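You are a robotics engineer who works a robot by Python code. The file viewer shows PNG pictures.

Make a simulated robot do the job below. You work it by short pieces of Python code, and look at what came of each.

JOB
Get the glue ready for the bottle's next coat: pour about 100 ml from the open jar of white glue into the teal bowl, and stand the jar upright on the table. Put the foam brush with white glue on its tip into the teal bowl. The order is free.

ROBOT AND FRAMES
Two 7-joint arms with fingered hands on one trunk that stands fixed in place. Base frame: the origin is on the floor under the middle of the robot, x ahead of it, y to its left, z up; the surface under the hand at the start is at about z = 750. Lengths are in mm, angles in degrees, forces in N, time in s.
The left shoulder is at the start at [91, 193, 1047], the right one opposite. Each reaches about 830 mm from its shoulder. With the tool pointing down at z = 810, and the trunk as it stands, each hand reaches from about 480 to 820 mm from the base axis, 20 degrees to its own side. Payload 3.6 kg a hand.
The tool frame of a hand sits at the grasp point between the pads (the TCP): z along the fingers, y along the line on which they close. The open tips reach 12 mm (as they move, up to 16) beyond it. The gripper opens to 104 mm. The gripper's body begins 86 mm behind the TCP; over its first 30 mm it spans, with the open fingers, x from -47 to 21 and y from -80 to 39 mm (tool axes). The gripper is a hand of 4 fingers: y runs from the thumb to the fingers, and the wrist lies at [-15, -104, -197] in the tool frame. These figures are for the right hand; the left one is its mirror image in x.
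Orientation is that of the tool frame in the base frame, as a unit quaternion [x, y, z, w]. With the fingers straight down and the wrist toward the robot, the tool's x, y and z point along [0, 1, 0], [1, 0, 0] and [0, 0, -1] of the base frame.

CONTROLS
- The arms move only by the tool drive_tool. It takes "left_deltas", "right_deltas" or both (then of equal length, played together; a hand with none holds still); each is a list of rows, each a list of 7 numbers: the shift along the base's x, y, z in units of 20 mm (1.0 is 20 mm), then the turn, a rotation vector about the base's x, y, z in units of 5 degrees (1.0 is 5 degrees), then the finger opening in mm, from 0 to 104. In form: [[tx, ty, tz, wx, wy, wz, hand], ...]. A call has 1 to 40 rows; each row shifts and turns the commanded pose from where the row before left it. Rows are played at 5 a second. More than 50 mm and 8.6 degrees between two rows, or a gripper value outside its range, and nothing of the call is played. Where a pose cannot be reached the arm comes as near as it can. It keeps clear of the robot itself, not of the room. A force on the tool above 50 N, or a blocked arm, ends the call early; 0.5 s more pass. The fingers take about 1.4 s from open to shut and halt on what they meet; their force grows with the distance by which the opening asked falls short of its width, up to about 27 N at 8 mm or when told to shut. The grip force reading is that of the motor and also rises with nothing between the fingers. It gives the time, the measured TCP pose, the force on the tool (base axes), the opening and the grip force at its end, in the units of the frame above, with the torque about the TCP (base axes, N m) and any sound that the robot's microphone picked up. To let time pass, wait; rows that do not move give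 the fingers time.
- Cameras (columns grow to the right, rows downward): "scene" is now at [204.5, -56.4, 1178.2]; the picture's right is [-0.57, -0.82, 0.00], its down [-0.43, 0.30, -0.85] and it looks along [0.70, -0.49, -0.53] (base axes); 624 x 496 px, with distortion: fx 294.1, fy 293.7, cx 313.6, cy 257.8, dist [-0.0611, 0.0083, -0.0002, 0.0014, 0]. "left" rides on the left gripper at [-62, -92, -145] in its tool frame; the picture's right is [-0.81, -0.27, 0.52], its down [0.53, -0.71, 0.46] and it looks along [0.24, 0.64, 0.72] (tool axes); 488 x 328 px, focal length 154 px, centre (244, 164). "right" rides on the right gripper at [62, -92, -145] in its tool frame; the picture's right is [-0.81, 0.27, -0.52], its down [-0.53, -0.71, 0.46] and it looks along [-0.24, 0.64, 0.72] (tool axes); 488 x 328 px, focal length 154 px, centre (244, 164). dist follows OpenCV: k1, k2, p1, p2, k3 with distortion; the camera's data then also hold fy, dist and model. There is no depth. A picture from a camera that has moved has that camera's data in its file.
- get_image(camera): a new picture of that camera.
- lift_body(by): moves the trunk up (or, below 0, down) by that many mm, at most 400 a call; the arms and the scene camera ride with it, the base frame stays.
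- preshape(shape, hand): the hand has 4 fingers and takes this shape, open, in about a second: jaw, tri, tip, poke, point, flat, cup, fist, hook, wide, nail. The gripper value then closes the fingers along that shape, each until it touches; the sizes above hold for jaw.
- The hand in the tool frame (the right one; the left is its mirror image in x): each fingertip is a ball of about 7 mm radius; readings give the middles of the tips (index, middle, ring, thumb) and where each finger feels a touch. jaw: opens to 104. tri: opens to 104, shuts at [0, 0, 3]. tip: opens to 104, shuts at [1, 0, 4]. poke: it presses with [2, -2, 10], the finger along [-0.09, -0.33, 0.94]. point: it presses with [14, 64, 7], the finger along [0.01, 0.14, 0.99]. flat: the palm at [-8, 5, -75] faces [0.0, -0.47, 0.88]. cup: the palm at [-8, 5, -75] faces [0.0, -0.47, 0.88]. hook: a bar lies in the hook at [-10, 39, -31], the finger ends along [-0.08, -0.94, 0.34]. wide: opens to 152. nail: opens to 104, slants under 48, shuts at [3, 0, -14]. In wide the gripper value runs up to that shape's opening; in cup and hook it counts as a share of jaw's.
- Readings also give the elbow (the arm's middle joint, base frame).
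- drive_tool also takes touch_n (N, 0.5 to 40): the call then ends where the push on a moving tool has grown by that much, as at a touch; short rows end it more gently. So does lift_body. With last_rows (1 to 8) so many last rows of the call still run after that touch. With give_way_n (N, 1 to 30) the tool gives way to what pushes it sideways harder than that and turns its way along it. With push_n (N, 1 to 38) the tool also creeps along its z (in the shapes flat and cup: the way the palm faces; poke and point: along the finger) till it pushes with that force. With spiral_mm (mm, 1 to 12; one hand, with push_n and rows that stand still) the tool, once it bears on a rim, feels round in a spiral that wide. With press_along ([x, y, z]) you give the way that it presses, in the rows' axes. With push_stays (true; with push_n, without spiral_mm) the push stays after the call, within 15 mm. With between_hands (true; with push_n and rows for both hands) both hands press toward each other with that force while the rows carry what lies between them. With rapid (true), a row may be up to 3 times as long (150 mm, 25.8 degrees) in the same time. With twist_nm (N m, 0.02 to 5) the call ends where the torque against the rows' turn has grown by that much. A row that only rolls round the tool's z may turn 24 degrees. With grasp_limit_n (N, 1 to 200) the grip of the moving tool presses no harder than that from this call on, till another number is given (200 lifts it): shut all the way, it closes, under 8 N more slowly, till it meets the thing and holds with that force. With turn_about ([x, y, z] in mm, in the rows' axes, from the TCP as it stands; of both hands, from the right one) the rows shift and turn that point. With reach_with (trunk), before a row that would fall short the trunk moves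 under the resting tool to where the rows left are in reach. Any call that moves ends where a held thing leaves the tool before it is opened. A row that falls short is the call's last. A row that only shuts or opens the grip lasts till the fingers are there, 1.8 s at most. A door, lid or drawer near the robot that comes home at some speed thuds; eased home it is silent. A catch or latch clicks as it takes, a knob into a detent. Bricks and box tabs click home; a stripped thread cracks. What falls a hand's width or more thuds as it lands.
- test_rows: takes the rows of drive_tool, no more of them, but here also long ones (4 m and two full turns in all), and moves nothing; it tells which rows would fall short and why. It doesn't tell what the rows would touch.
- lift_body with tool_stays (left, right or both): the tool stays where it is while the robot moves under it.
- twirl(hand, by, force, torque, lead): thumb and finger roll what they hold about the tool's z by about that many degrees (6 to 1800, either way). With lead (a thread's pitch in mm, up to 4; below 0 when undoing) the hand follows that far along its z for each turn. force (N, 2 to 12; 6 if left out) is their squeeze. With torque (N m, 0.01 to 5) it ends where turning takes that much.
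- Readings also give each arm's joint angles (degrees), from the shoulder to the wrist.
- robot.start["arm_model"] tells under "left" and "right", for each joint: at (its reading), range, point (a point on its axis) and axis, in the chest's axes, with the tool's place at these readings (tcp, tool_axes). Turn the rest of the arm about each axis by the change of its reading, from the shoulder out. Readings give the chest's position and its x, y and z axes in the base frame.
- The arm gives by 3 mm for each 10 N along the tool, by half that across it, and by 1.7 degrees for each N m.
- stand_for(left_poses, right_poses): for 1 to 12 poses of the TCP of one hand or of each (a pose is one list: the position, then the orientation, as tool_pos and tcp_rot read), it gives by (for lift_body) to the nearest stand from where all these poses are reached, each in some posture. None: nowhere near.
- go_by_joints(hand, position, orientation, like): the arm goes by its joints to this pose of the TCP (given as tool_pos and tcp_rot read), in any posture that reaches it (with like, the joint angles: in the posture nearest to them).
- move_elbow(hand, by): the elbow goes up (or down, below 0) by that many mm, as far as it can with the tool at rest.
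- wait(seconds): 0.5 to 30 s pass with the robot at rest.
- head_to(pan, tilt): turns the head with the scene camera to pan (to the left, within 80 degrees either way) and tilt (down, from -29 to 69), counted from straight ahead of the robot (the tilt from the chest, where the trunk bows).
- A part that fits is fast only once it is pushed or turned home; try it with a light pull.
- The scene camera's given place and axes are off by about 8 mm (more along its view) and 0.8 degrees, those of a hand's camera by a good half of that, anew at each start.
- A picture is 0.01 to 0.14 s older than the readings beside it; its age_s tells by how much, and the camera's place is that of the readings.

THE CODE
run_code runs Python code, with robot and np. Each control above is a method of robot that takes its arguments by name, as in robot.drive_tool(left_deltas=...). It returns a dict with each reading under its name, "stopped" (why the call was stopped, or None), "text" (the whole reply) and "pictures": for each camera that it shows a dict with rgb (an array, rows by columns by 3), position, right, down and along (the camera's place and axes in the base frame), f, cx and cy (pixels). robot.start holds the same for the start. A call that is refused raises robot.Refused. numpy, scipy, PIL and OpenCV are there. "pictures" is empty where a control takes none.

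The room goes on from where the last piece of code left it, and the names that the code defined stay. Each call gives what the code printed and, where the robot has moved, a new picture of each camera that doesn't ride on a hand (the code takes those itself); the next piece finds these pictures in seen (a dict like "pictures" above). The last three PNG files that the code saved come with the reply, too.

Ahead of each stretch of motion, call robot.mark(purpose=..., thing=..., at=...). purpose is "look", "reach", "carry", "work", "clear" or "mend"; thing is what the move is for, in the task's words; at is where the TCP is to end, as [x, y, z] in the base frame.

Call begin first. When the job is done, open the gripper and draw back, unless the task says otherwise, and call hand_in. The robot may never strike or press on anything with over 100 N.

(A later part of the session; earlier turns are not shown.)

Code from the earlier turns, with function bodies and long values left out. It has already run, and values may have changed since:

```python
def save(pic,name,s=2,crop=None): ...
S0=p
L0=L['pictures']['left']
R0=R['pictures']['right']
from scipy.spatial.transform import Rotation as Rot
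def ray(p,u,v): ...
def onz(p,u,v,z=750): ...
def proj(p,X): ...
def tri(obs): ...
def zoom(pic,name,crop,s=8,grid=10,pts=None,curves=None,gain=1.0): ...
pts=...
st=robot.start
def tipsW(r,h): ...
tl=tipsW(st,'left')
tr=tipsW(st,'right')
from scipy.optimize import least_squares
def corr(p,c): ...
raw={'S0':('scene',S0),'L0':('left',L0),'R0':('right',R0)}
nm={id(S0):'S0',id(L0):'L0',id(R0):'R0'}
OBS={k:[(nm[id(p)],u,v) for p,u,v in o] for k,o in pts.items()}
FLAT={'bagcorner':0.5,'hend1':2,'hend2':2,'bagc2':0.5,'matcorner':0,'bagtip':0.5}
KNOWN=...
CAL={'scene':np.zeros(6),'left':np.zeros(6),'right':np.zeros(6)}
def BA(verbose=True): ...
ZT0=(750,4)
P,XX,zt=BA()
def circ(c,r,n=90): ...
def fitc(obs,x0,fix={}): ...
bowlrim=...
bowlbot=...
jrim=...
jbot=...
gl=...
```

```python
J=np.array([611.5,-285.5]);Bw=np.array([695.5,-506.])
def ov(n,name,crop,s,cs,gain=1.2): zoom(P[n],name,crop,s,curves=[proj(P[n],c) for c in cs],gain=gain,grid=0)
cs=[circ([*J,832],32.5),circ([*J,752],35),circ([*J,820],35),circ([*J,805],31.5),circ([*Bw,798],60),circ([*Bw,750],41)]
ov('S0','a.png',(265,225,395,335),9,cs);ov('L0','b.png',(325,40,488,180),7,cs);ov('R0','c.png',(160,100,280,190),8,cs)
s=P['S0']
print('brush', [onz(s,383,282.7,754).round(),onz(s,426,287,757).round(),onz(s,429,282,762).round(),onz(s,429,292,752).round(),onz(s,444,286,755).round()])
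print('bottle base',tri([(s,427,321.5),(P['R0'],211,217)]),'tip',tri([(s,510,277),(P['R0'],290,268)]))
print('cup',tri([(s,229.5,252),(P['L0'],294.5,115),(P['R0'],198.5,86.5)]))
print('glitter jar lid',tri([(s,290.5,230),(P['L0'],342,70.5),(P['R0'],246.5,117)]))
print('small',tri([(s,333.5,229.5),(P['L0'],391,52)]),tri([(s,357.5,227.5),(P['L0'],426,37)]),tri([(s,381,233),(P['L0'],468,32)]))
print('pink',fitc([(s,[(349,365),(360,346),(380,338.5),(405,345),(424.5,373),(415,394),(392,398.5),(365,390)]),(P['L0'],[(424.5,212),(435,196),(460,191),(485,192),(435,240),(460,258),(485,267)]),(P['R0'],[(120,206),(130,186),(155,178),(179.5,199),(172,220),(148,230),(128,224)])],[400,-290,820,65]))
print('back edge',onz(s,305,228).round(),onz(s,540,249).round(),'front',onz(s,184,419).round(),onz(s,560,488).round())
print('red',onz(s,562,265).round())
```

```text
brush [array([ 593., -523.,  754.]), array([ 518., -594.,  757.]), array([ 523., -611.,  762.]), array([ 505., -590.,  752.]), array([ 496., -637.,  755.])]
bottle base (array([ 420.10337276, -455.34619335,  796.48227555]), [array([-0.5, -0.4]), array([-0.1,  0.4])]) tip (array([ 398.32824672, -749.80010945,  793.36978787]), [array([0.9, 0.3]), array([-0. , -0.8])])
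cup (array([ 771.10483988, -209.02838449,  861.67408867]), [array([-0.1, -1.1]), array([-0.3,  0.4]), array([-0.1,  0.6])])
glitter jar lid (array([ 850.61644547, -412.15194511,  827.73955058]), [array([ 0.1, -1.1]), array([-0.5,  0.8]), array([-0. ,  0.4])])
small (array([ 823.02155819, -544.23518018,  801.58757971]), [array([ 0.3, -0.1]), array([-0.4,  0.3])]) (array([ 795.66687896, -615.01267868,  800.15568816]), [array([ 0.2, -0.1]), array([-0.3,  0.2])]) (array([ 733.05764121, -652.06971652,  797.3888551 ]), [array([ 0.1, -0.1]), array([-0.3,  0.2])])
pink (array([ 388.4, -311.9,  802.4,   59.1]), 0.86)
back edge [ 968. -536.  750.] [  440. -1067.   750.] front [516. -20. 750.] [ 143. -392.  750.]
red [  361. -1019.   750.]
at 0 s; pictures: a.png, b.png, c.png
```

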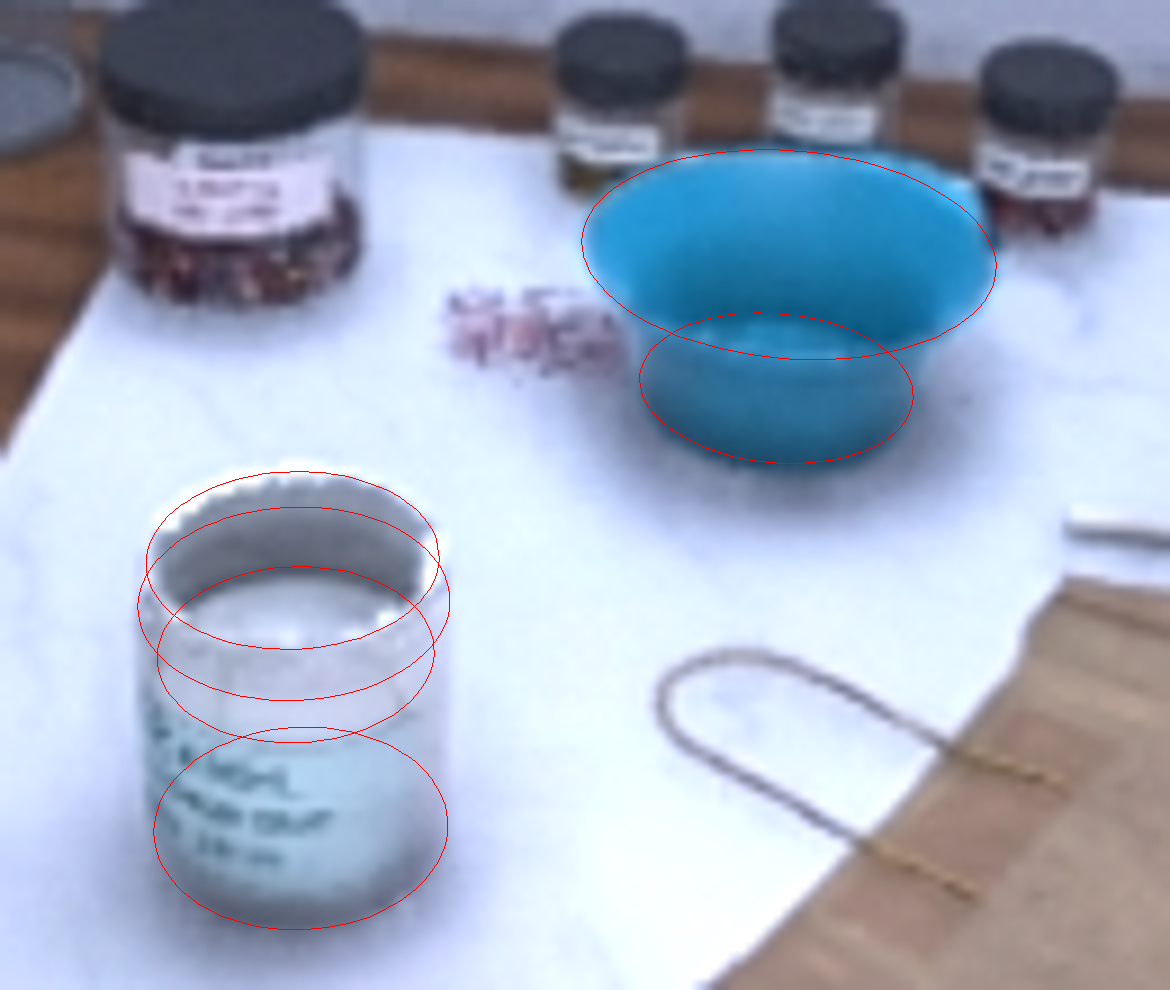

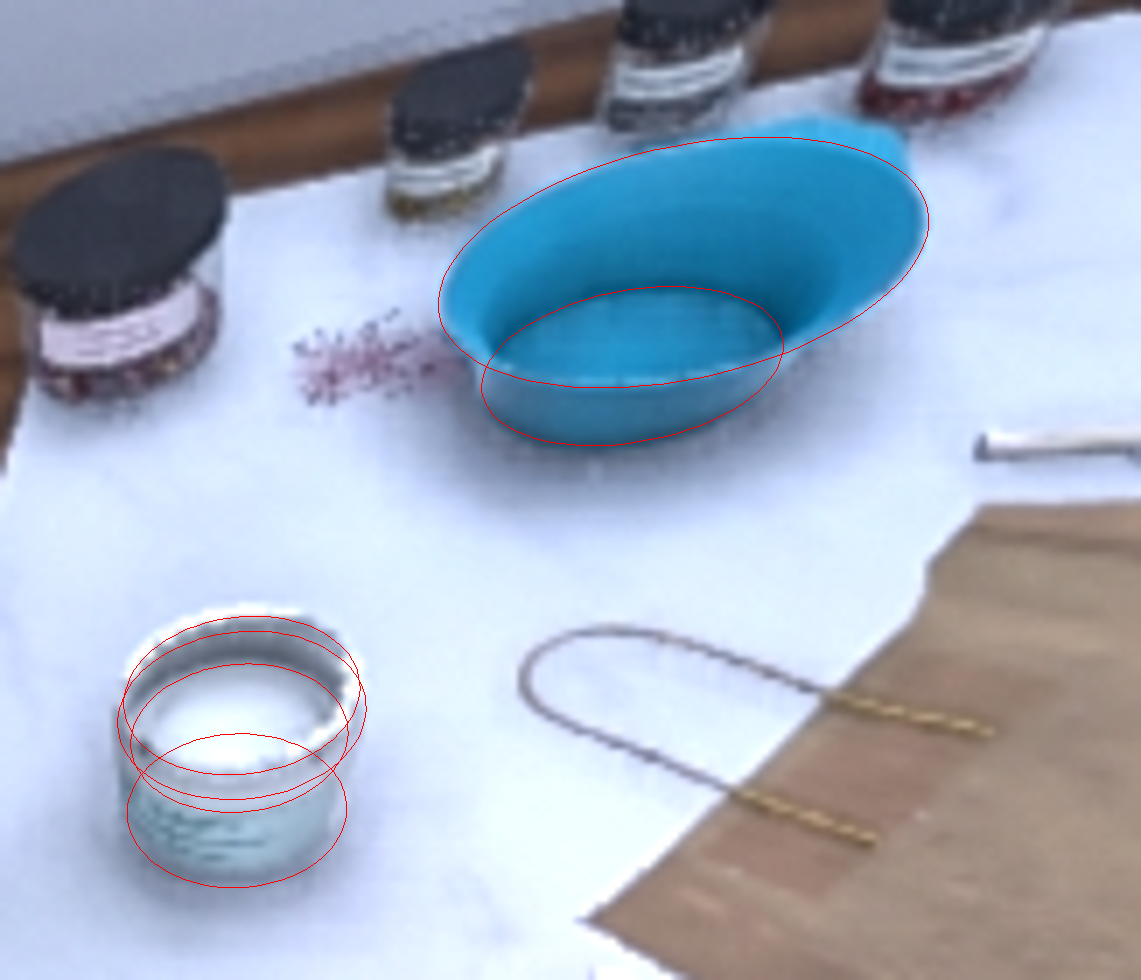

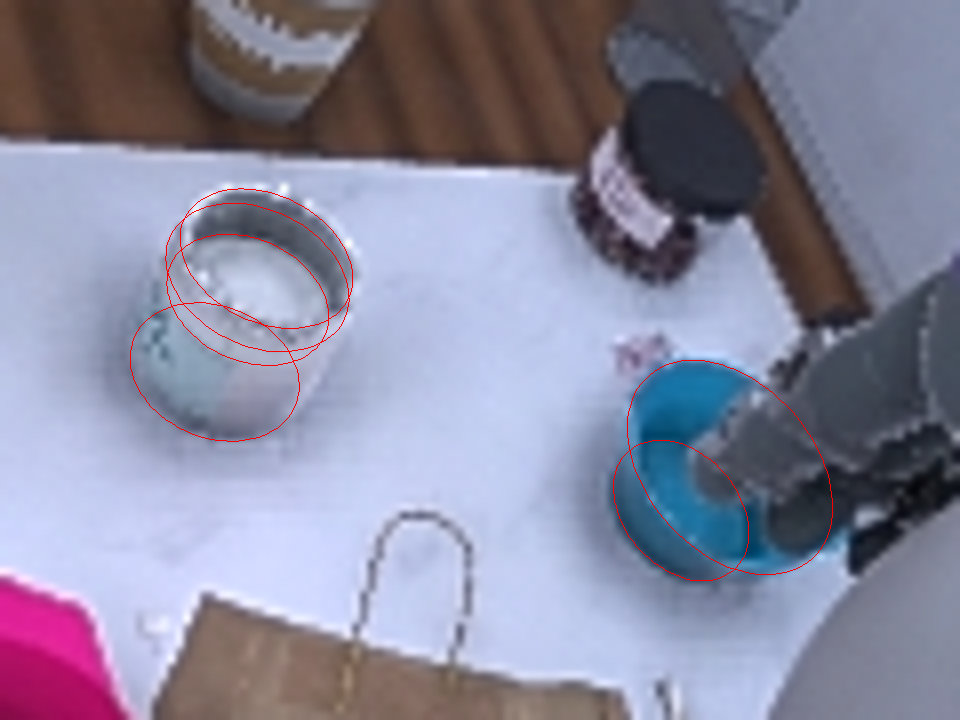

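```python
AM=st['arm_model']['right']
Cp=np.array(st['chest position']);Ca=np.array(st['chest axes'])  # rows: x,y,z axes
q0=np.array(AM['at']);rng=np.array(AM['range']);PT=np.array(AM['point']);AX=np.array(AM['axis']);AX/=np.linalg.norm(AX,axis=1)[:,None]
T0R=Rot.from_matrix(np.array(AM['tool_axes']).T).as_matrix();T0p=np.array(AM['tcp'])
CR=Rot.from_matrix(Ca.T).as_matrix()
def fk(q):
    R=np.eye(3);t=np.zeros(3);ps=[];ax=[]
    for i in range(7):
        ps.append(R@PT[i]+t);ax.append(R@AX[i])
        Ri=Rot.from_rotvec(AX[i]*np.radians(q[i]-q0[i])).as_matrix()
        t=R@(PT[i]-Ri@PT[i])+t;R=R@Ri
    return CR@(R@T0p+t)+Cp,CR@R@T0R,np.array(ps)@CR.T+Cp,np.array(ax)@CR.T
print(fk(q0)[:3])
def ik(p,R,q,it=30):
    q=np.array(q,float)
    for _ in range(it):
        pp,RR,ps,ax=fk(q)
        e=np.r_[(p-pp)/200,Rot.from_matrix(R@RR.T).as_rotvec()]
        if np.linalg.norm(e)<1e-3: break
        Jm=np.vstack([np.cross(ax,pp-ps).T/200,ax.T])
        dq=Jm.T@np.linalg.solve(Jm@Jm.T+0.002*np.eye(6),e)
        q=np.clip(q+np.degrees(dq),rng[:,0]+2,rng[:,1]-2)
    return q,np.linalg.norm(e)
def ori(psi,phi):
    a,b=np.radians([psi,phi]);z=np.array([np.cos(b)*np.cos(a),np.cos(b)*np.sin(a),-np.sin(b)]);y=np.array([np.sin(a),-np.cos(a),0])
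    return np.stack([np.cross(y,z),y,z],1)
def hd(a): return np.array([np.cos(np.radians(a)),np.sin(np.radians(a)),0])
def tilt(head,th): return Rot.from_rotvec(np.cross([0,0,1],hd(head))*np.radians(th)).as_matrix()
from scipy.spatial.transform import Slerp
def interp(p0,R0_,p1,R1,n):
    s=Slerp([0,1],Rot.from_matrix([R0_,R1]));return [(p0+(p1-p0)*t,s(t).as_matrix()) for t in np.linspace(0,1,n+1)[1:]]
def follow(path,q):
    Q=[];E=0
    for p,R in path:
        q,e=ik(p,R,q);Q.append(q);E=max(E,e)
    return np.array(Q),E
ps_,Rs_=np.array(st['right_tool_pos']),Rot.from_quat(st['right_tcp_rot']).as_matrix()
for phi in (30,38):
  for psi in (15,30,45):
    Rg=ori(psi,phi);pg=np.array([*J,802.])
    Q,E=follow(interp(ps_,Rs_,pg,Rg,12),q0);f=fk(Q[-1])
    print('grasp',phi,psi,Q[-1].round(),round(E,3),'elbow',f[2][3].round(),'wrist',f[2][5].round())
    if psi!=30: continue
    for pp in (0,15,30):
      for al in (0,25,50):
        Rp=ori(pp,phi);h=pp+al
        lipoff=hd(h)*32+[0,0,30]
        path=interp(pg,Rg,pg+[0,0,60],Rg,3)
        def pose(th):
            T=tilt(h,th);lip=np.array([*Bw,np.interp(th,[0,42,70],[890,862,840])])-hd(h)*12
            return lip-T@lipoff,T@Rp
        path+=interp(*path[-1],*pose(20),8)+[pose(t) for t in range(30,76,5)]
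        Q2,E=follow(path,Q[-1]);f=fk(Q2[-1]);f2=fk(Q2[-8])
        print('   pour',pp,al,round(E,3),Q2[-8].round(),Q2[-1].round(),'el',f[2][3].round(),'wr',f2[2][5].round(),f[2][5].round())
```

```text
(array([ 372.56893945, -413.23726287, 1058.45872453]), array([[-0.00148877,  0.99999889, -0.0000013 ],
       [ 0.99999773,  0.00148877,  0.00152245],
       [ 0.00152245,  0.00000097, -0.99999884]]), array([[  90.71007491, -125.49636885, 1046.68594279],
       [  90.72438538, -193.49636734, 1046.684763  ],
       [  50.87870354, -266.10551177, 1090.33787037],
       [ -16.20188369, -442.92159454, 1203.41398497],
       [  75.5439677 , -454.30278002, 1231.82749178],
       [ 268.20022202, -428.66264961, 1255.70638171],
       [ 301.22602301, -428.55493707, 1211.76761902]]))
grasp 30 15 [ 54.  46. -31. 118. -11. -77. 139.] 0.001 elbow [ 187. -406.  837.] wrist [ 412. -231.  888.]
grasp 30 30 [ 56.  60. -37. 117.  -1. -57. 142.] 0.001 elbow [ 172. -455.  895.] wrist [ 405. -284.  888.]
   pour 0 0 1.161 [ 96.  52. -41.  75.  25. -95. 100.] [128.  18. -55.   4.  13. -93.  66.] el [ 394. -265. 1078.] wr [ 558. -402. 1041.] [ 668. -359. 1086.]
   pour 0 25 0.0 [ 90.  55. -43.  81.  13. -87. 100.] [106.  39. -58.  54.   4. -96.  72.] el [ 339. -372.  977.] wr [ 541. -390. 1002.] [ 626. -351.  999.]
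   pour 0 50 0.0 [ 82.  58. -44.  84.  -3. -74. 109.] [ 90.  51. -57.  76. -17. -82.  86.] el [ 274. -422.  936.] wr [ 522. -396.  949.] [ 555. -356.  919.]
   pour 15 0 0.007 [ 94.  59. -42.  76.  35. -82.  87.] [124.  25. -59.  11.  21. -85.  54.] el [ 384. -305. 1052.] wr [ 536. -441. 1041.] [ 654. -408. 1057.]
   pour 15 25 0.0 [ 87.  62. -43.  82.  22. -70.  90.] [102.  49. -57.  67.   8. -86.  66.] el [ 303. -411.  971.] wr [ 517. -434. 1002.] [ 589. -374.  999.]
   pour 15 50 0.0 [ 79.  64. -42.  83.   4. -54. 103.] [ 84.  59. -52.  81. -15. -64.  85.] el [ 237. -449.  941.] wr [ 499. -445.  949.] [ 521. -398.  919.]
   pour 30 0 0.0 [ 96.  63. -44.  71.  46. -70.  69.] [117.  39. -60.  37.  28. -87.  47.] el [ 350. -368. 1023.] wr [ 524. -484. 1041.] [ 632. -422. 1058.]
   pour 30 25 0.0 [ 89.  67. -45.  77.  35. -52.  75.] [ 99.  56. -57.  74.  15. -72.  59.] el [ 271. -439.  976.] wr [ 504. -483. 1002.] [ 558. -406.  999.]
   pour 30 50 0.001 [ 80.  68. -44.  75.  16. -31.  91.] [ 79.  64. -47.  80. -15. -42.  85.] el [ 212. -465.  947.] wr [ 490. -497.  949.] [ 499. -446.  919.]
grasp 30 45 [ 51.  64. -30. 112.  13. -35. 127.] 0.001 elbow [ 154. -469.  911.] wrist [ 412. -338.  888.]
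grasp 38 15 [-64. 120.  75. 117.  12. -81. 170.] 0.011 elbow [ 268. -449. 1010.] wrist [ 426. -227.  913.]
grasp 38 30 [ 48.  43. -15. 117.   7. -67. 110.] 0.001 elbow [ 169. -400.  825.] wrist [ 417. -277.  912.]
   pour 0 0 1.909 [  96.   42.  -27.   66.   11. -101.   84.] [ -64.  145.  112.   21. -162.  113.  170.] el [ 360. -350. 1013.] wr [ 584. -402. 1051.] [ 631. -451.  997.]
   pour 0 25 0.0 [ 88.  45. -29.  74.   1. -93.  85.] [107.  30. -48.  40. -10. -95.  63.] el [ 364. -329.  976.] wr [ 566. -385. 1012.] [ 653. -345.  993.]
   pour 0 50 0.0 [ 79.  47. -28.  79. -11. -80.  92.] [ 87.  43. -45.  69. -27. -84.  75.] el [ 294. -389.  910.] wr [ 544. -386.  962.] [ 580. -343.  916.]
   pour 15 0 0.118 [ 93.  48. -27.  69.  21. -92.  73.] [ 109.   35.  -43.   46.    6. -107.   51.] el [ 352. -358.  993.] wr [ 561. -434. 1051.] [ 634. -382. 1056.]
   pour 15 25 0.0 [ 84.  51. -27.  77.  11. -80.  75.] [ 99.  40. -46.  59.  -5. -90.  56.] el [ 326. -378.  954.] wr [ 540. -422. 1012.] [ 613. -361.  993.]
   pour 15 50 0.0 [ 74.  53. -23.  81.  -1. -63.  84.] [ 79.  50. -38.  78. -24. -68.  72.] el [ 255. -420.  905.] wr [ 518. -429.  962.] [ 542. -379.  916.]
   pour 30 0 0.005 [ 93.  52. -28.  66.  32. -81.  58.] [122.  25. -50.  11.  11. -80.  38.] el [ 384. -305. 1049.] wr [ 547. -471. 1051.] [ 654. -408. 1050.]
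   pour 30 25 0.0 [ 83.  56. -26.  75.  24. -66.  61.] [ 94.  48. -43.  69.   2. -78.  49.] el [ 293. -411.  947.] wr [ 523. -466. 1012.] [ 578. -388.  993.]
   pour 30 50 0.0 [ 72.  57. -21.  76.  14. -44.  70.] [ 71.  54. -29.  80. -20. -48.  68.] el [ 225. -437.  902.] wr [ 504. -477.  962.] [ 514. -423.  916.]
grasp 38 45 [ 47.  53. -15. 113.  25. -49. 100.] 0.001 elbow [ 158. -439.  864.] wrist [ 421. -328.  912.]
at 0 s; pictures: none, as the robot has not moved
```

```python
last=st
def cur(r=None):
    r=r or last
    return np.array(r['right_tool_pos'],float),Rot.from_quat(r['right_tcp_rot']).as_matrix()
def rows_from(path,grip,start=None):
    p,R=start or cur();rows=[]
    g=np.broadcast_to(grip,len(path))
    for (p1,R1),gi in zip(path,g):
        rows.append([*((p1-p)/20),*(np.degrees(Rot.from_matrix(R1@R.T).as_rotvec())/5),float(gi)]);p,R=p1,R1
    a=np.array(rows);print('rows',len(a),'max mm %.1f deg %.1f'%(np.linalg.norm(a[:,:3],axis=1).max()*20,np.linalg.norm(a[:,3:6],axis=1).max()*5))
    return [[float(x) for x in r] for r in rows]
def ease(n,a=0.25):
    t=(np.arange(n)+.5)/n;v=np.minimum(1,np.minimum(t,1-t)/a)*0.8+0.2;return np.cumsum(v)/v.sum()
def bez(ps,t):
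    ps=[np.array(p,float) for p in ps]
    while len(ps)>1: ps=[a*(1-t)+b*t for a,b in zip(ps[:-1],ps[1:])]
    return ps[0]
def curve(ps,Ra,Rb,n,r0=0,r1=1):
    s=Slerp([0,1],Rot.from_matrix([Ra,Rb]))
    return [(bez(ps,t),s(np.clip((t-r0)/(r1-r0),0,1)).as_matrix()) for t in ease(n)]
def show(r):
    global last;last=r
    print({k:r[k] for k in r if k.startswith('right_') or k in('time','stopped','sound','chest position')})
    t=r['text'].split('\n');print([x for x in t if not x.startswith(('left_','right_','time','chest','head','trunk'))])
Rg=ori(40,33);zg=Rg[:,2]
pg=np.array([*J,803.])+hd(40)*4
pre=pg-95*zg
p,R=cur()
path=curve([p,pre-90*zg+[0,0,40],pre],R,Rg,14)
rows=rows_from(path,104)
print(robot.test_rows(right_deltas=rows+rows_from(interp(pre,Rg,pg,Rg,4),104,(pre,Rg)))['text'])
```

```text
rows 14 max mm 28.2 deg 6.6
rows 4 max mm 23.8 deg 0.0
every row is in reach
right fingertips at the last pose, as now bent (base frame): [[655.0, -324.0, 806.0], [649.0, -330.0, 792.0], [640.0, -338.0, 779.0], [577.0, -237.0, 802.0]]
at 0 s; pictures: scene
```

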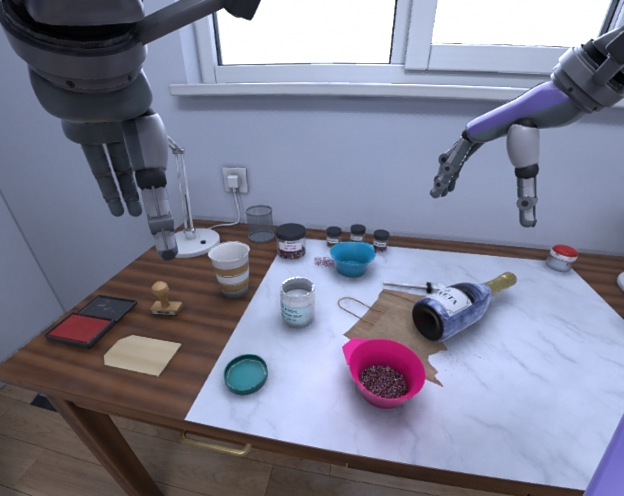

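```python
robot.mark(purpose='reach',thing='open jar of white glue',at=[float(x) for x in pg.round()])
r=robot.drive_tool(right_deltas=rows+[[0,0,0,0,0,0,104]]*0);show(r)
R1=robot.get_image(camera='right')['pictures']['right'];L1=robot.get_image(camera='left')['pictures']['left']
q=corr(R1,CAL['right'])
zoom(q,'a.png',(0,0,488,328),3,grid=0,curves=[proj(q,c) for c in cs],gain=1.2)
save(L1,'b.png',2)
```

```text
{'stopped': None, 'time': 3.3, 'right_tool_pos': [551.3, -334.3, 853.2], 'right_tcp_rot': [0.825, 0.3, 0.45, -0.163], 'right_wrist_force': [-0.1, 0.4, 0.2], 'right_ft_torque': [0.01, 0.0, -0.02], 'right_grip_width': 104.0, 'right_finger_force': 0.1, 'right_shape': 'jaw', 'right_fingertips': [[5.2, 58.3, 3.1], [-10.7, 59.7, 4.4], [-27.8, 58.9, -0.5], [-0.1, -59.0, 1.7]], 'right_joint angles': [73.6, 90.8, -59.1, 125.2, 7.9, -36.6, 153.4], 'right_elbow': [117.1, -504.2, 1037.5], 'chest position': [74.8, -0.5, 1060.0]}
["right joints allow a turn about the tool's z of: [110.0, -20.0]"]
at 3 s; pictures: scene, a.png, b.png
```

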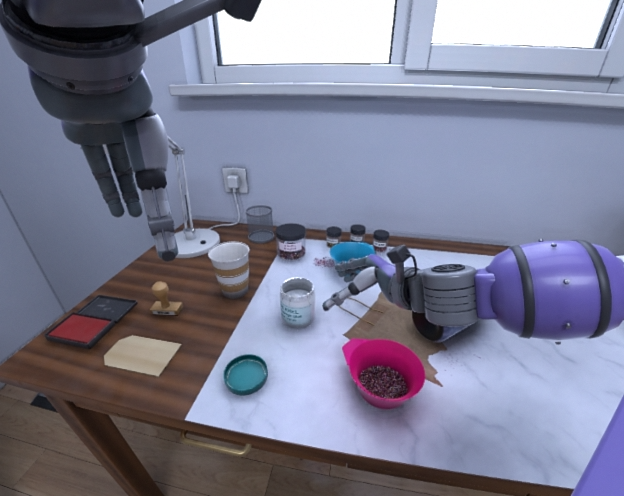

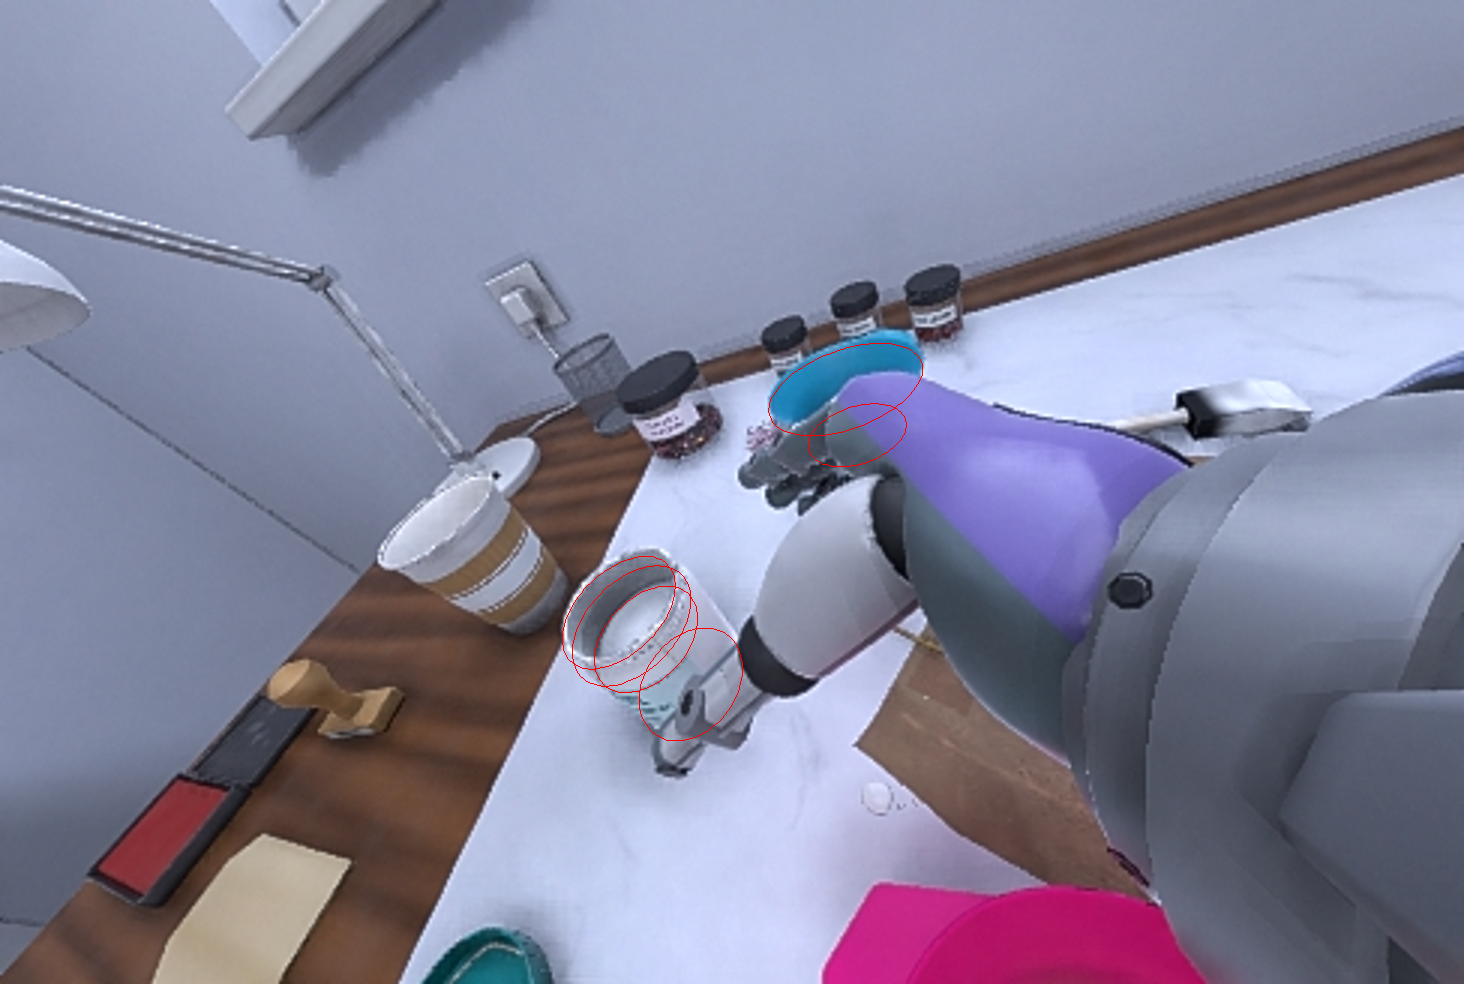

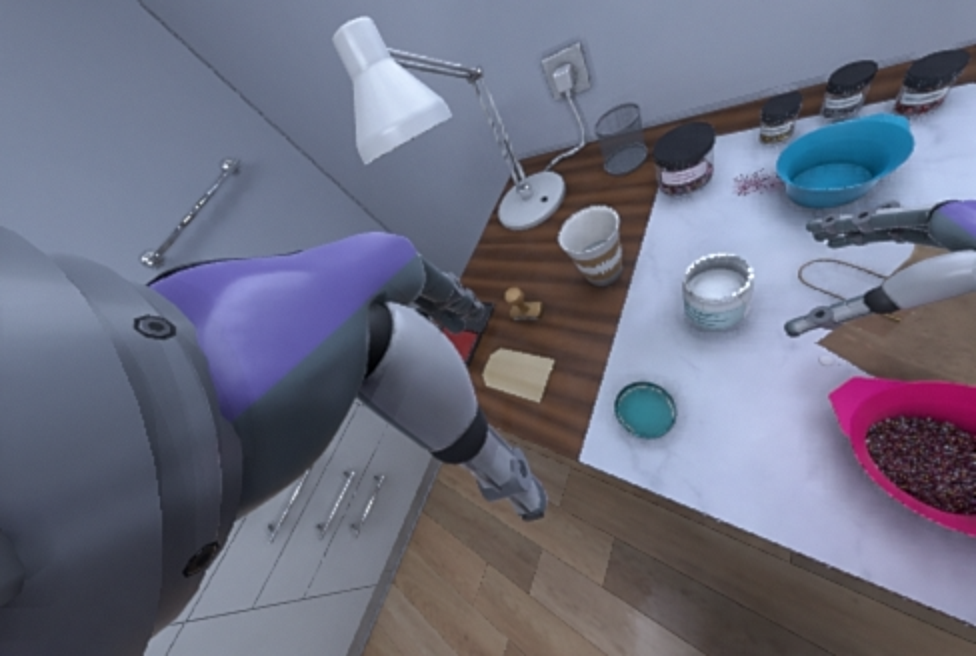

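```python
raw['R1']=('right',R1)
zoom(R1,'a.png',(175,170,265,265),11,gain=1.1)
zoom(R1,'b.png',(190,80,330,170),8,gain=1.1)
zoom(R1,'c.png',(270,110,450,290),6,gain=1.1)
```

```text
at 3 s; pictures: a.png, b.png, c.png
```

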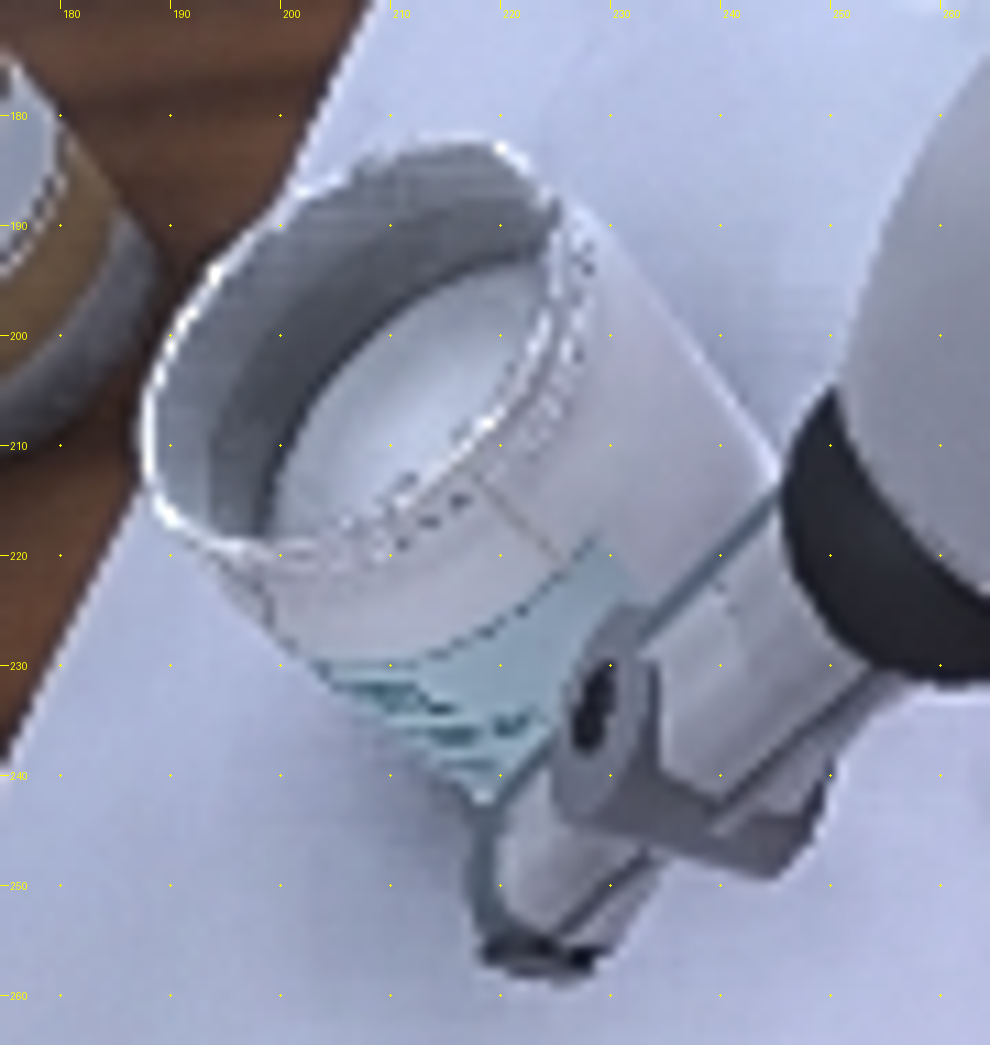

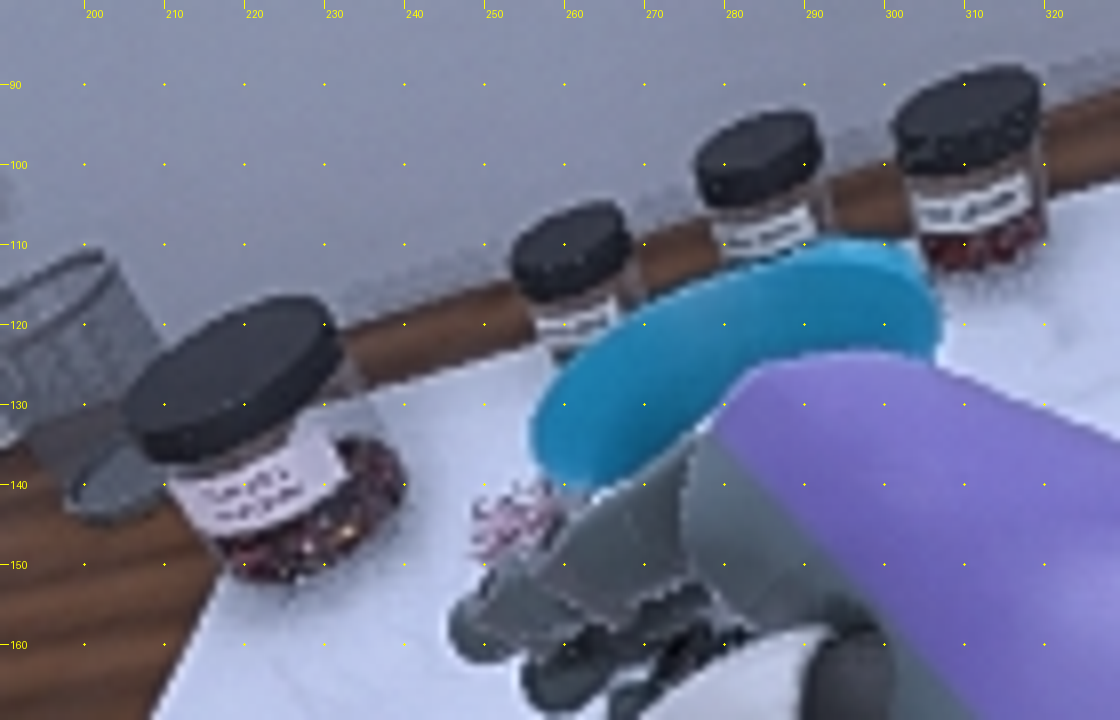

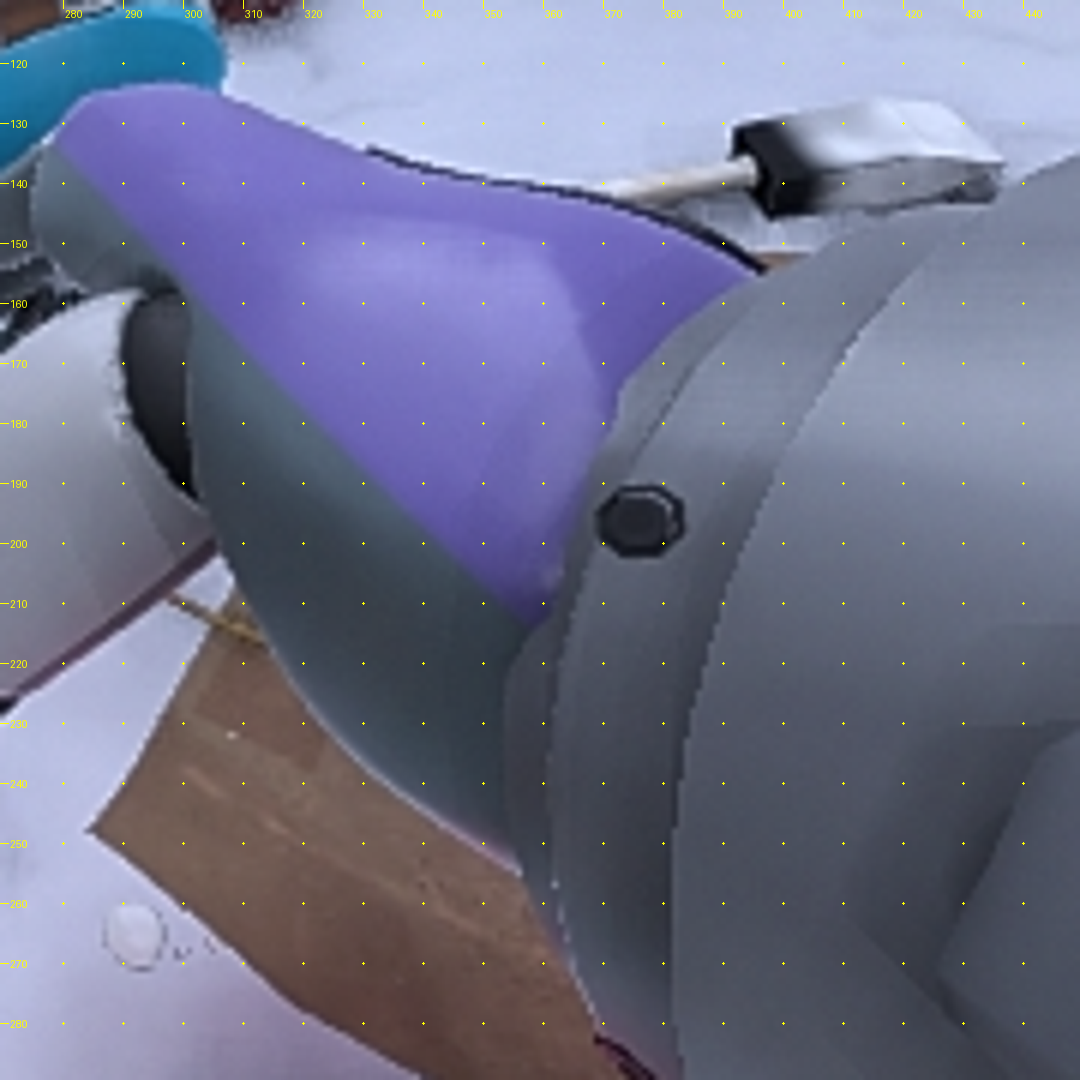

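```python
OBS['bagcorner'].append(('R1',284,247.7))
OBS['jarrim'].append(('R1',207.3,200.3))
OBS['glid']=[('S0',290.5,229),('L0',341.7,71),('R0',246.5,117),('R1',218,124.8)]
OBS['s1']=[('S0',333.5,229.3),('L0',390.6,52.3),('R1',260.3,109.2)]
OBS['s2']=[('S0',357.5,227.3),('R1',284,97.5)]
OBS['s3']=[('S0',381,232.7),('R1',310.3,92.6)]
OBS['foamneck']=[('S0',426.5,287),('R1',394.5,138.2)]
P,XX,zt=BA()
jrim=[(P['S0'],jrim[0][1]),(P['L0'],jrim[1][1]),(P['R0'],jrim[2][1]),(P['R1'],[(187.8,209),(190,201),(194,194.5),(201.5,187.2),(209,183.7),(216,182.2),(220,183),(225,190),(224,199),(219,208),(211,215),(203,219),(195,219),(189.5,216)])]
jr=fitc(jrim,[611,-285,832,32]);print(jr, fitc(jrim[3:],jr[0],{'z':jr[0][2]}))
gl=[(P['S0'],gl[0][1]),(P['L0'],gl[1][1]),(P['R0'],gl[2][1]),(P['R1'],[(199.4,217),(200,212),(203,205.5),(207,200.5),(212,196.3),(218,193.5),(223,193)])]
for rr in (30,31,32,33,34): print(fitc(gl,[609,-285,800,31],{'x':jr[0][0],'y':jr[0][1],'r':rr}))
sh=[(P['R1'],[(193.7,215),(194,208),(198,200.5),(204,194),(211,189.7),(218,187.7)])]
print('shoulder',fitc(sh,[609,-285,820,31],{'x':jr[0][0],'y':jr[0][1],'r':jr[0][3]-1}))
# outer radius from the silhouettes
def axdist(p,u,v,c):
    o,d=ray(p,u,v);n=np.cross(d,[0,0,1]);n/=np.linalg.norm(n);return (np.r_[c,0]-o)@n
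c=jr[0][:2]
print([round(axdist(P[n],u,v,c),1) for n,u,v in [('R1',229,189),('R1',238,201),('R1',245,211),('R1',197,224),('R1',204,231),('R1',214,239.5),('S0',279.7,295),('S0',281,312),('S0',314.7,295),('S0',314,312),('L0',340.7,145),('L0',376.7,142),('R0',178,137),('R0',201.5,143)]])
bowlrim=[(P['S0'],bowlrim[0][1]),(P['L0'],bowlrim[1][1]),(P['R0'],bowlrim[2][1]),(P['R1'],[(255.7,133),(259,126),(266,120),(275,115),(307.3,119),(258,139),(263,141)])]
print(fitc(bowlrim,[700,-490,800,58]),fitc([(P[n],b[1]) for n,b in zip(['S0','L0','R0'],bowlbot)],[700,-490,750,40],{'z':750}))
```

```text
{'scene': array([-14.5 ,  -5.33,  -9.09,   0.43,   0.34,  -0.45]), 'left': array([-0.78,  0.77,  2.59,  0.14,  0.1 ,  0.2 ]), 'right': array([ 2.33, -0.51, -4.31, -0.13,  0.23,  0.11])} 750.1726640542864 15.531821455615063
bagcorner [ 518.7 -335.   750.5] [[-0.4, -0.2], [0.2, 0.4], [-0.1, -0.3], [0.1, -0.1]]
hend1 [ 515.6 -447.8  752.9] [[0.3, 0.3], [-0.5, -0.1], [0.2, 1.4]]
hend2 [ 502.  -403.8  752.1] [[0.2, 0.0], [-0.1, 0.0], [-0.0, -0.2]]
bagc2 [ 578.4 -511.8  750.6] [[-0.4, 0.1], [0.2, 0.0], [0.1, -0.1]]
brushend [ 595.  -528.9  750.8] [[-0.4, 0.2], [0.2, 0.0], [0.2, -0.1]]
matcorner [517.9 -21.9 749.8] [[-0.1, -0.1], [0.5, -0.1], [-0.2, -0.1]]
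bagtip [ 328.1 -397.3  750.7] [[0.0, 0.0], [-0.0, -0.1]]
jarrim [ 611.5 -289.1  831. ] [[1.0, 0.4], [-0.2, -0.3], [0.3, -0.3], [-0.1, 0.2]]
lid [ 536.  -133.7  761.4] [[0.2, -0.0], [-0.4, 0.1], [0.0, 0.0]]
glid [ 850.4 -416.8  828.7] [[0.1, -0.2], [0.0, 0.2], [0.3, 0.1], [-0.2, 0.2]]
s1 [ 819.8 -546.   804.9] [[-0.0, -0.1], [0.1, -0.1], [-0.1, 0.3]]
s2 [ 790.6 -616.   804.8] [[0.1, -0.2], [-0.1, 0.2]]
s3 [ 724.3 -648.   804.8] [[0.1, -0.1], [-0.1, 0.1]]
foamneck [ 518.  -602.1  754. ] [[-0.1, 0.1], [0.0, -0.1]]
[[-0.7, 0.6], [-1.2, 0.2], [0.5, -1.3], [0.6, -0.5], [-0.8, -0.3], [-1.1, -0.4], [-0.0, -0.1], [-0.6, -0.2], [-1.2, -1.1], [-0.4, -0.2]]
(array([ 613.7, -288.9,  831.7,   32.8]), 0.52) (array([ 614.2, -289.1,  831.7,   32.9]), 0.19)
(array([ 613.7, -288.9,  804.5,   30. ]), 0.51)
(array([ 613.7, -288.9,  803.3,   31. ]), 0.49)
(array([ 613.7, -288.9,  802.2,   32. ]), 0.5)
(array([ 613.7, -288.9,  801.1,   33. ]), 0.53)
(array([ 613.7, -288.9,  800. ,   34. ]), 0.57)
shoulder (array([ 613.7, -288.9,  818.7,   31.8]), 0.15)
[-36.8, -36.5, -35.5, 34.4, 36.0, 36.9, 35.8, 35.5, -35.6, -34.6, 36.6, -35.7, 35.9, -36.9]
(array([ 694.5, -509. ,  800.3,   59.8]), 0.38) (array([ 693.5, -508.6,  750. ,   40.8]), 0.24)
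at 3 s; pictures: none, as the robot has not moved
```

```python
J=np.array([613.5,-289.]);Bw=np.array([694.3,-508.8])
w=robot.wait(seconds=2);print(w['text']);F0=np.array(w['right_wrist_force']);TQ0=np.array(w['right_ft_torque'])
pg=np.array([*J,802.])+hd(40)*4
p,R=cur()
rows=rows_from(curve([p,pg-50*zg,pg],R,Rg,7),104)
robot.mark(purpose='reach',thing='open jar of white glue',at=[float(x) for x in pg.round()])
r=robot.drive_tool(right_deltas=rows);show(r)
R2=robot.get_image(camera='right')['pictures']['right'];L2=robot.get_image(camera='left')['pictures']['left']
def jarcs(T=np.eye(3),c=None):
    c=np.array([*J,750.]) if c is None else c
    return [circ([0,0,z],rr)@T.T+c for z,rr in((81.7,33),(68,36),(1,35))]
q=corr(R2,CAL['right'])
zoom(q,'a.png',(140,100,340,290),5,grid=0,curves=[proj(q,c) for c in jarcs()],gain=1.1)
zoom(L2,'b.png',(300,90,488,230),6,grid=0)
```

```text
time: 5.3
left_tool_pos: [496.7, -62.1, 1073.3]
left_tcp_rot: [0.707, 0.707, -0.001, 0.0]
left_wrist_force: [0.0, 0.2, 0.0]
left_mean force: [-0.08, 0.06, 0.13]
left_ft_torque: [0.01, 0.03, -0.02]
left_grip_width: 103.6
left_finger_force: 0.0
left_shape: jaw
left_fingertips: [[-5.5, 58.4, 3.3], [11.4, 58.8, 3.8], [28.1, 60.1, -0.2], [0.3, -58.9, 1.3]]
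left_joint angles: [151.6, 11.9, -77.8, 95.9, -99.7, 100.8, -98.1]
left_elbow: [367.7, 229.1, 1189.4]
right_tool_pos: [551.3, -334.5, 853.4]
right_tcp_rot: [0.826, 0.3, 0.448, -0.163]
right_wrist_force: [0.4, 0.1, -0.6]
right_mean force: [0.14, 0.02, -0.08]
right_ft_torque: [0.01, 0.0, 0.0]
right_grip_width: 104.0
right_finger_force: 0.1
right_shape: jaw
right_fingertips: [[5.2, 58.3, 3.1], [-10.7, 59.7, 4.4], [-27.8, 58.9, -0.5], [-0.1, -59.0, 1.7]]
right_joint angles: [73.6, 90.8, -59.1, 125.2, 8.0, -36.6, 153.3]
right_elbow: [116.1, -504.8, 1040.5]
trunk travel left (down, up): [-275.0, 261.0]
chest position: [74.9, -0.5, 1059.9]
chest axes: [[0.8146, 0.0, -0.5801], [0.0, 1.0, 0.0], [0.5801, 0.0, 0.8146]]
head pan, tilt: [-35.0, 31.9]
rows 7 max mm 17.3 deg 0.0
{'stopped': None, 'time': 7.2, 'right_tool_pos': [616.6, -287.3, 802.6], 'right_tcp_rot': [0.826, 0.301, 0.449, -0.162], 'right_wrist_force': [0.2, -0.4, 0.6], 'right_ft_torque': [0.04, 0.02, -0.01], 'right_grip_width': 104.0, 'right_finger_force': 0.1, 'right_shape': 'jaw', 'right_fingertips': [[5.2, 58.3, 3.1], [-10.7, 59.7, 4.4], [-27.8, 58.9, -0.5], [-0.1, -59.0, 1.7]], 'right_joint angles': [74.7, 70.5, -58.9, 112.9, 6.2, -42.6, 144.8], 'right_elbow': [181.3, -475.9, 959.5], 'chest position': [74.8, -0.5, 1060.0]}
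["right joints allow a turn about the tool's z of: [110.0, -40.0]"]
at 7 s; pictures: scene, a.png, b.png
```

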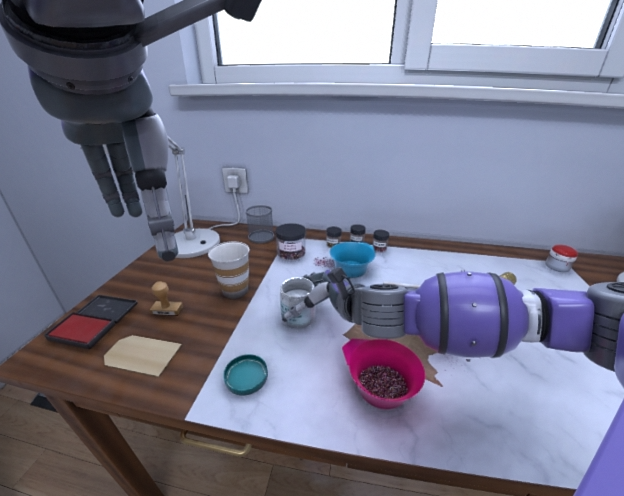

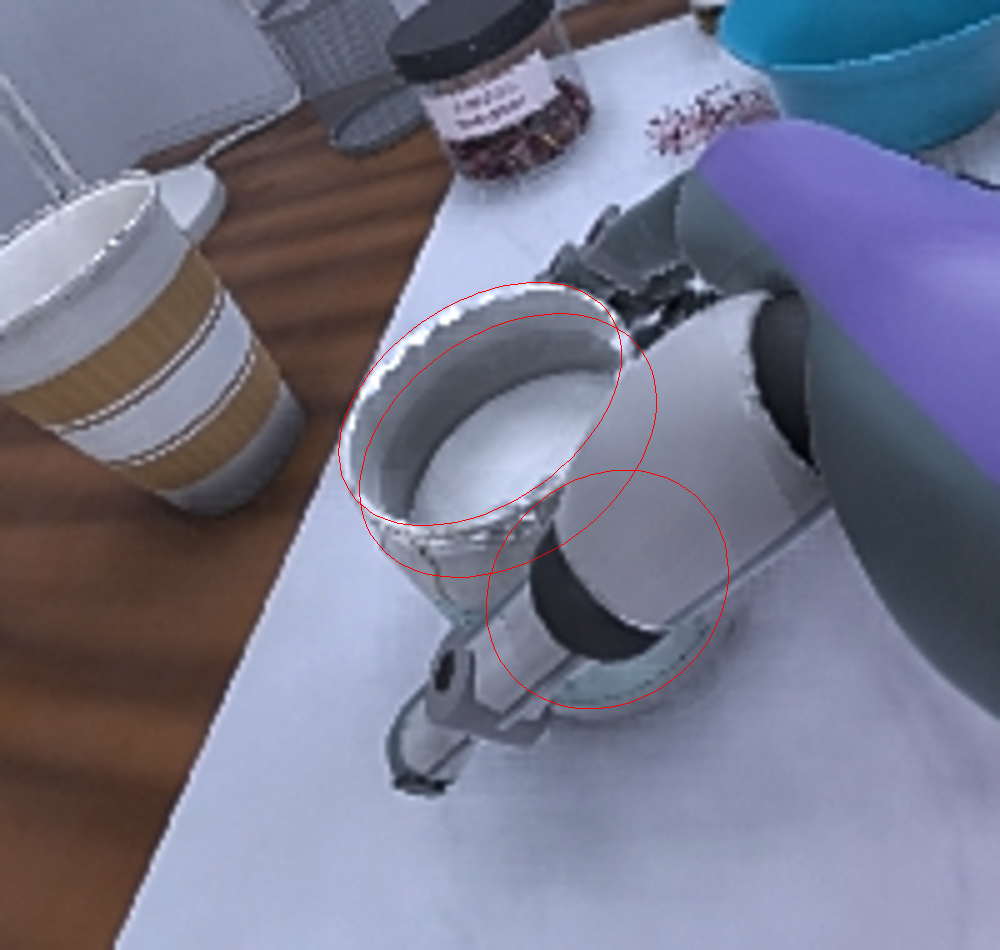

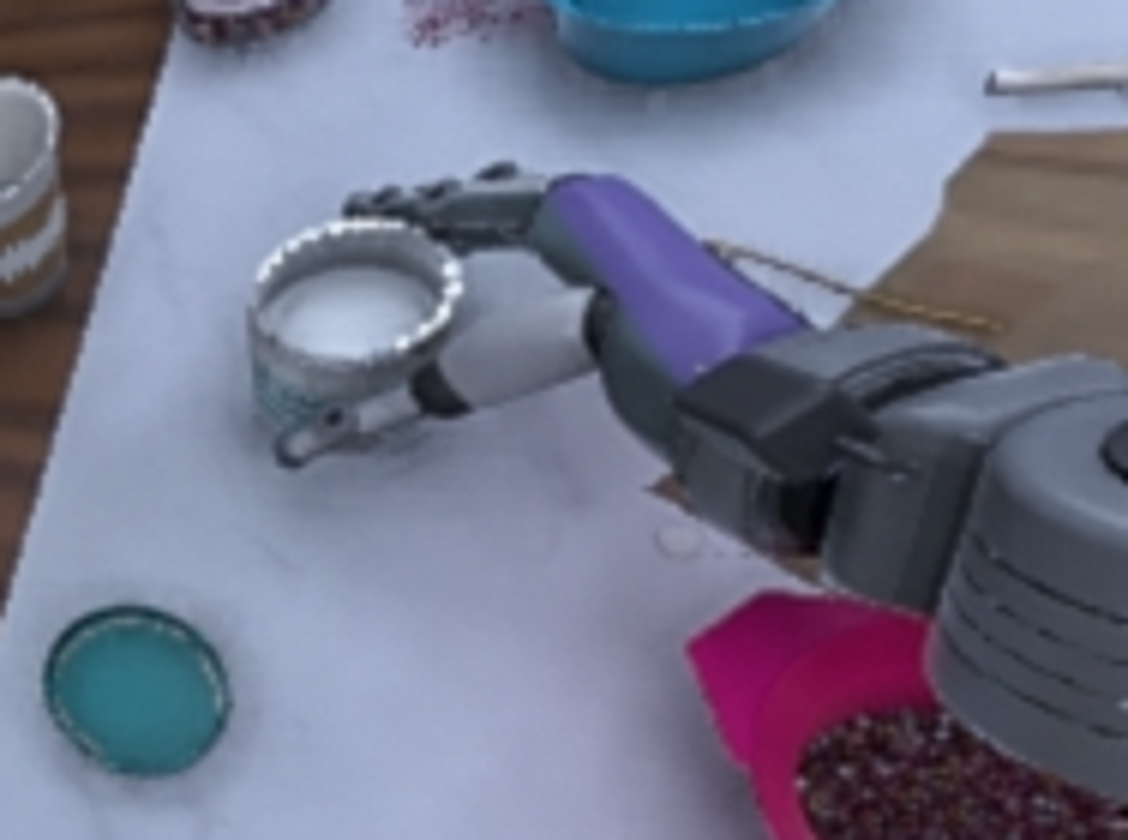

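```python
r=robot.drive_tool(right_deltas=[[0,0,0,0,0,0,55]],grasp_limit_n=18);show(r)
R3=robot.get_image(camera='right')['pictures']['right'];L3=robot.get_image(camera='left')['pictures']['left']
q=corr(R3,CAL['right'])
zoom(q,'a.png',(140,100,340,290),5,grid=0,curves=[proj(q,c) for c in jarcs()],gain=1.1)
zoom(L3,'b.png',(300,90,488,230),6,grid=0)
```

```text
{'stopped': None, 'time': 8.5, 'right_tool_pos': [616.6, -286.9, 802.2], 'right_tcp_rot': [0.826, 0.301, 0.449, -0.162], 'right_wrist_force': [0.0, 0.9, 0.2], 'right_mean force': [0.26, 0.1, 0.11], 'right_ft_torque': [-0.04, 0.0, 0.0], 'right_grip_width': 64.0, 'right_finger_force': 17.7, 'right_shape': 'jaw', 'right_fingertips': [[6.3, 38.6, 3.7], [-10.9, 39.5, 3.2], [-28.2, 39.1, -0.3], [-0.4, -39.5, 2.5]], 'right_touch': [[5.5, 35.3, 3.0], [-11.5, 34.6, 3.7], [-26.9, 33.8, 1.8], [-0.2, -34.8, 3.0]], 'right_joint angles': [74.6, 70.4, -58.9, 112.9, 6.1, -42.7, 144.8], 'right_elbow': [186.6, -475.9, 957.3], 'chest position': [74.9, -0.5, 1059.9]}
["right joints allow a turn about the tool's z of: [110.0, -40.0]"]
at 9 s; pictures: scene, a.png, b.png
```

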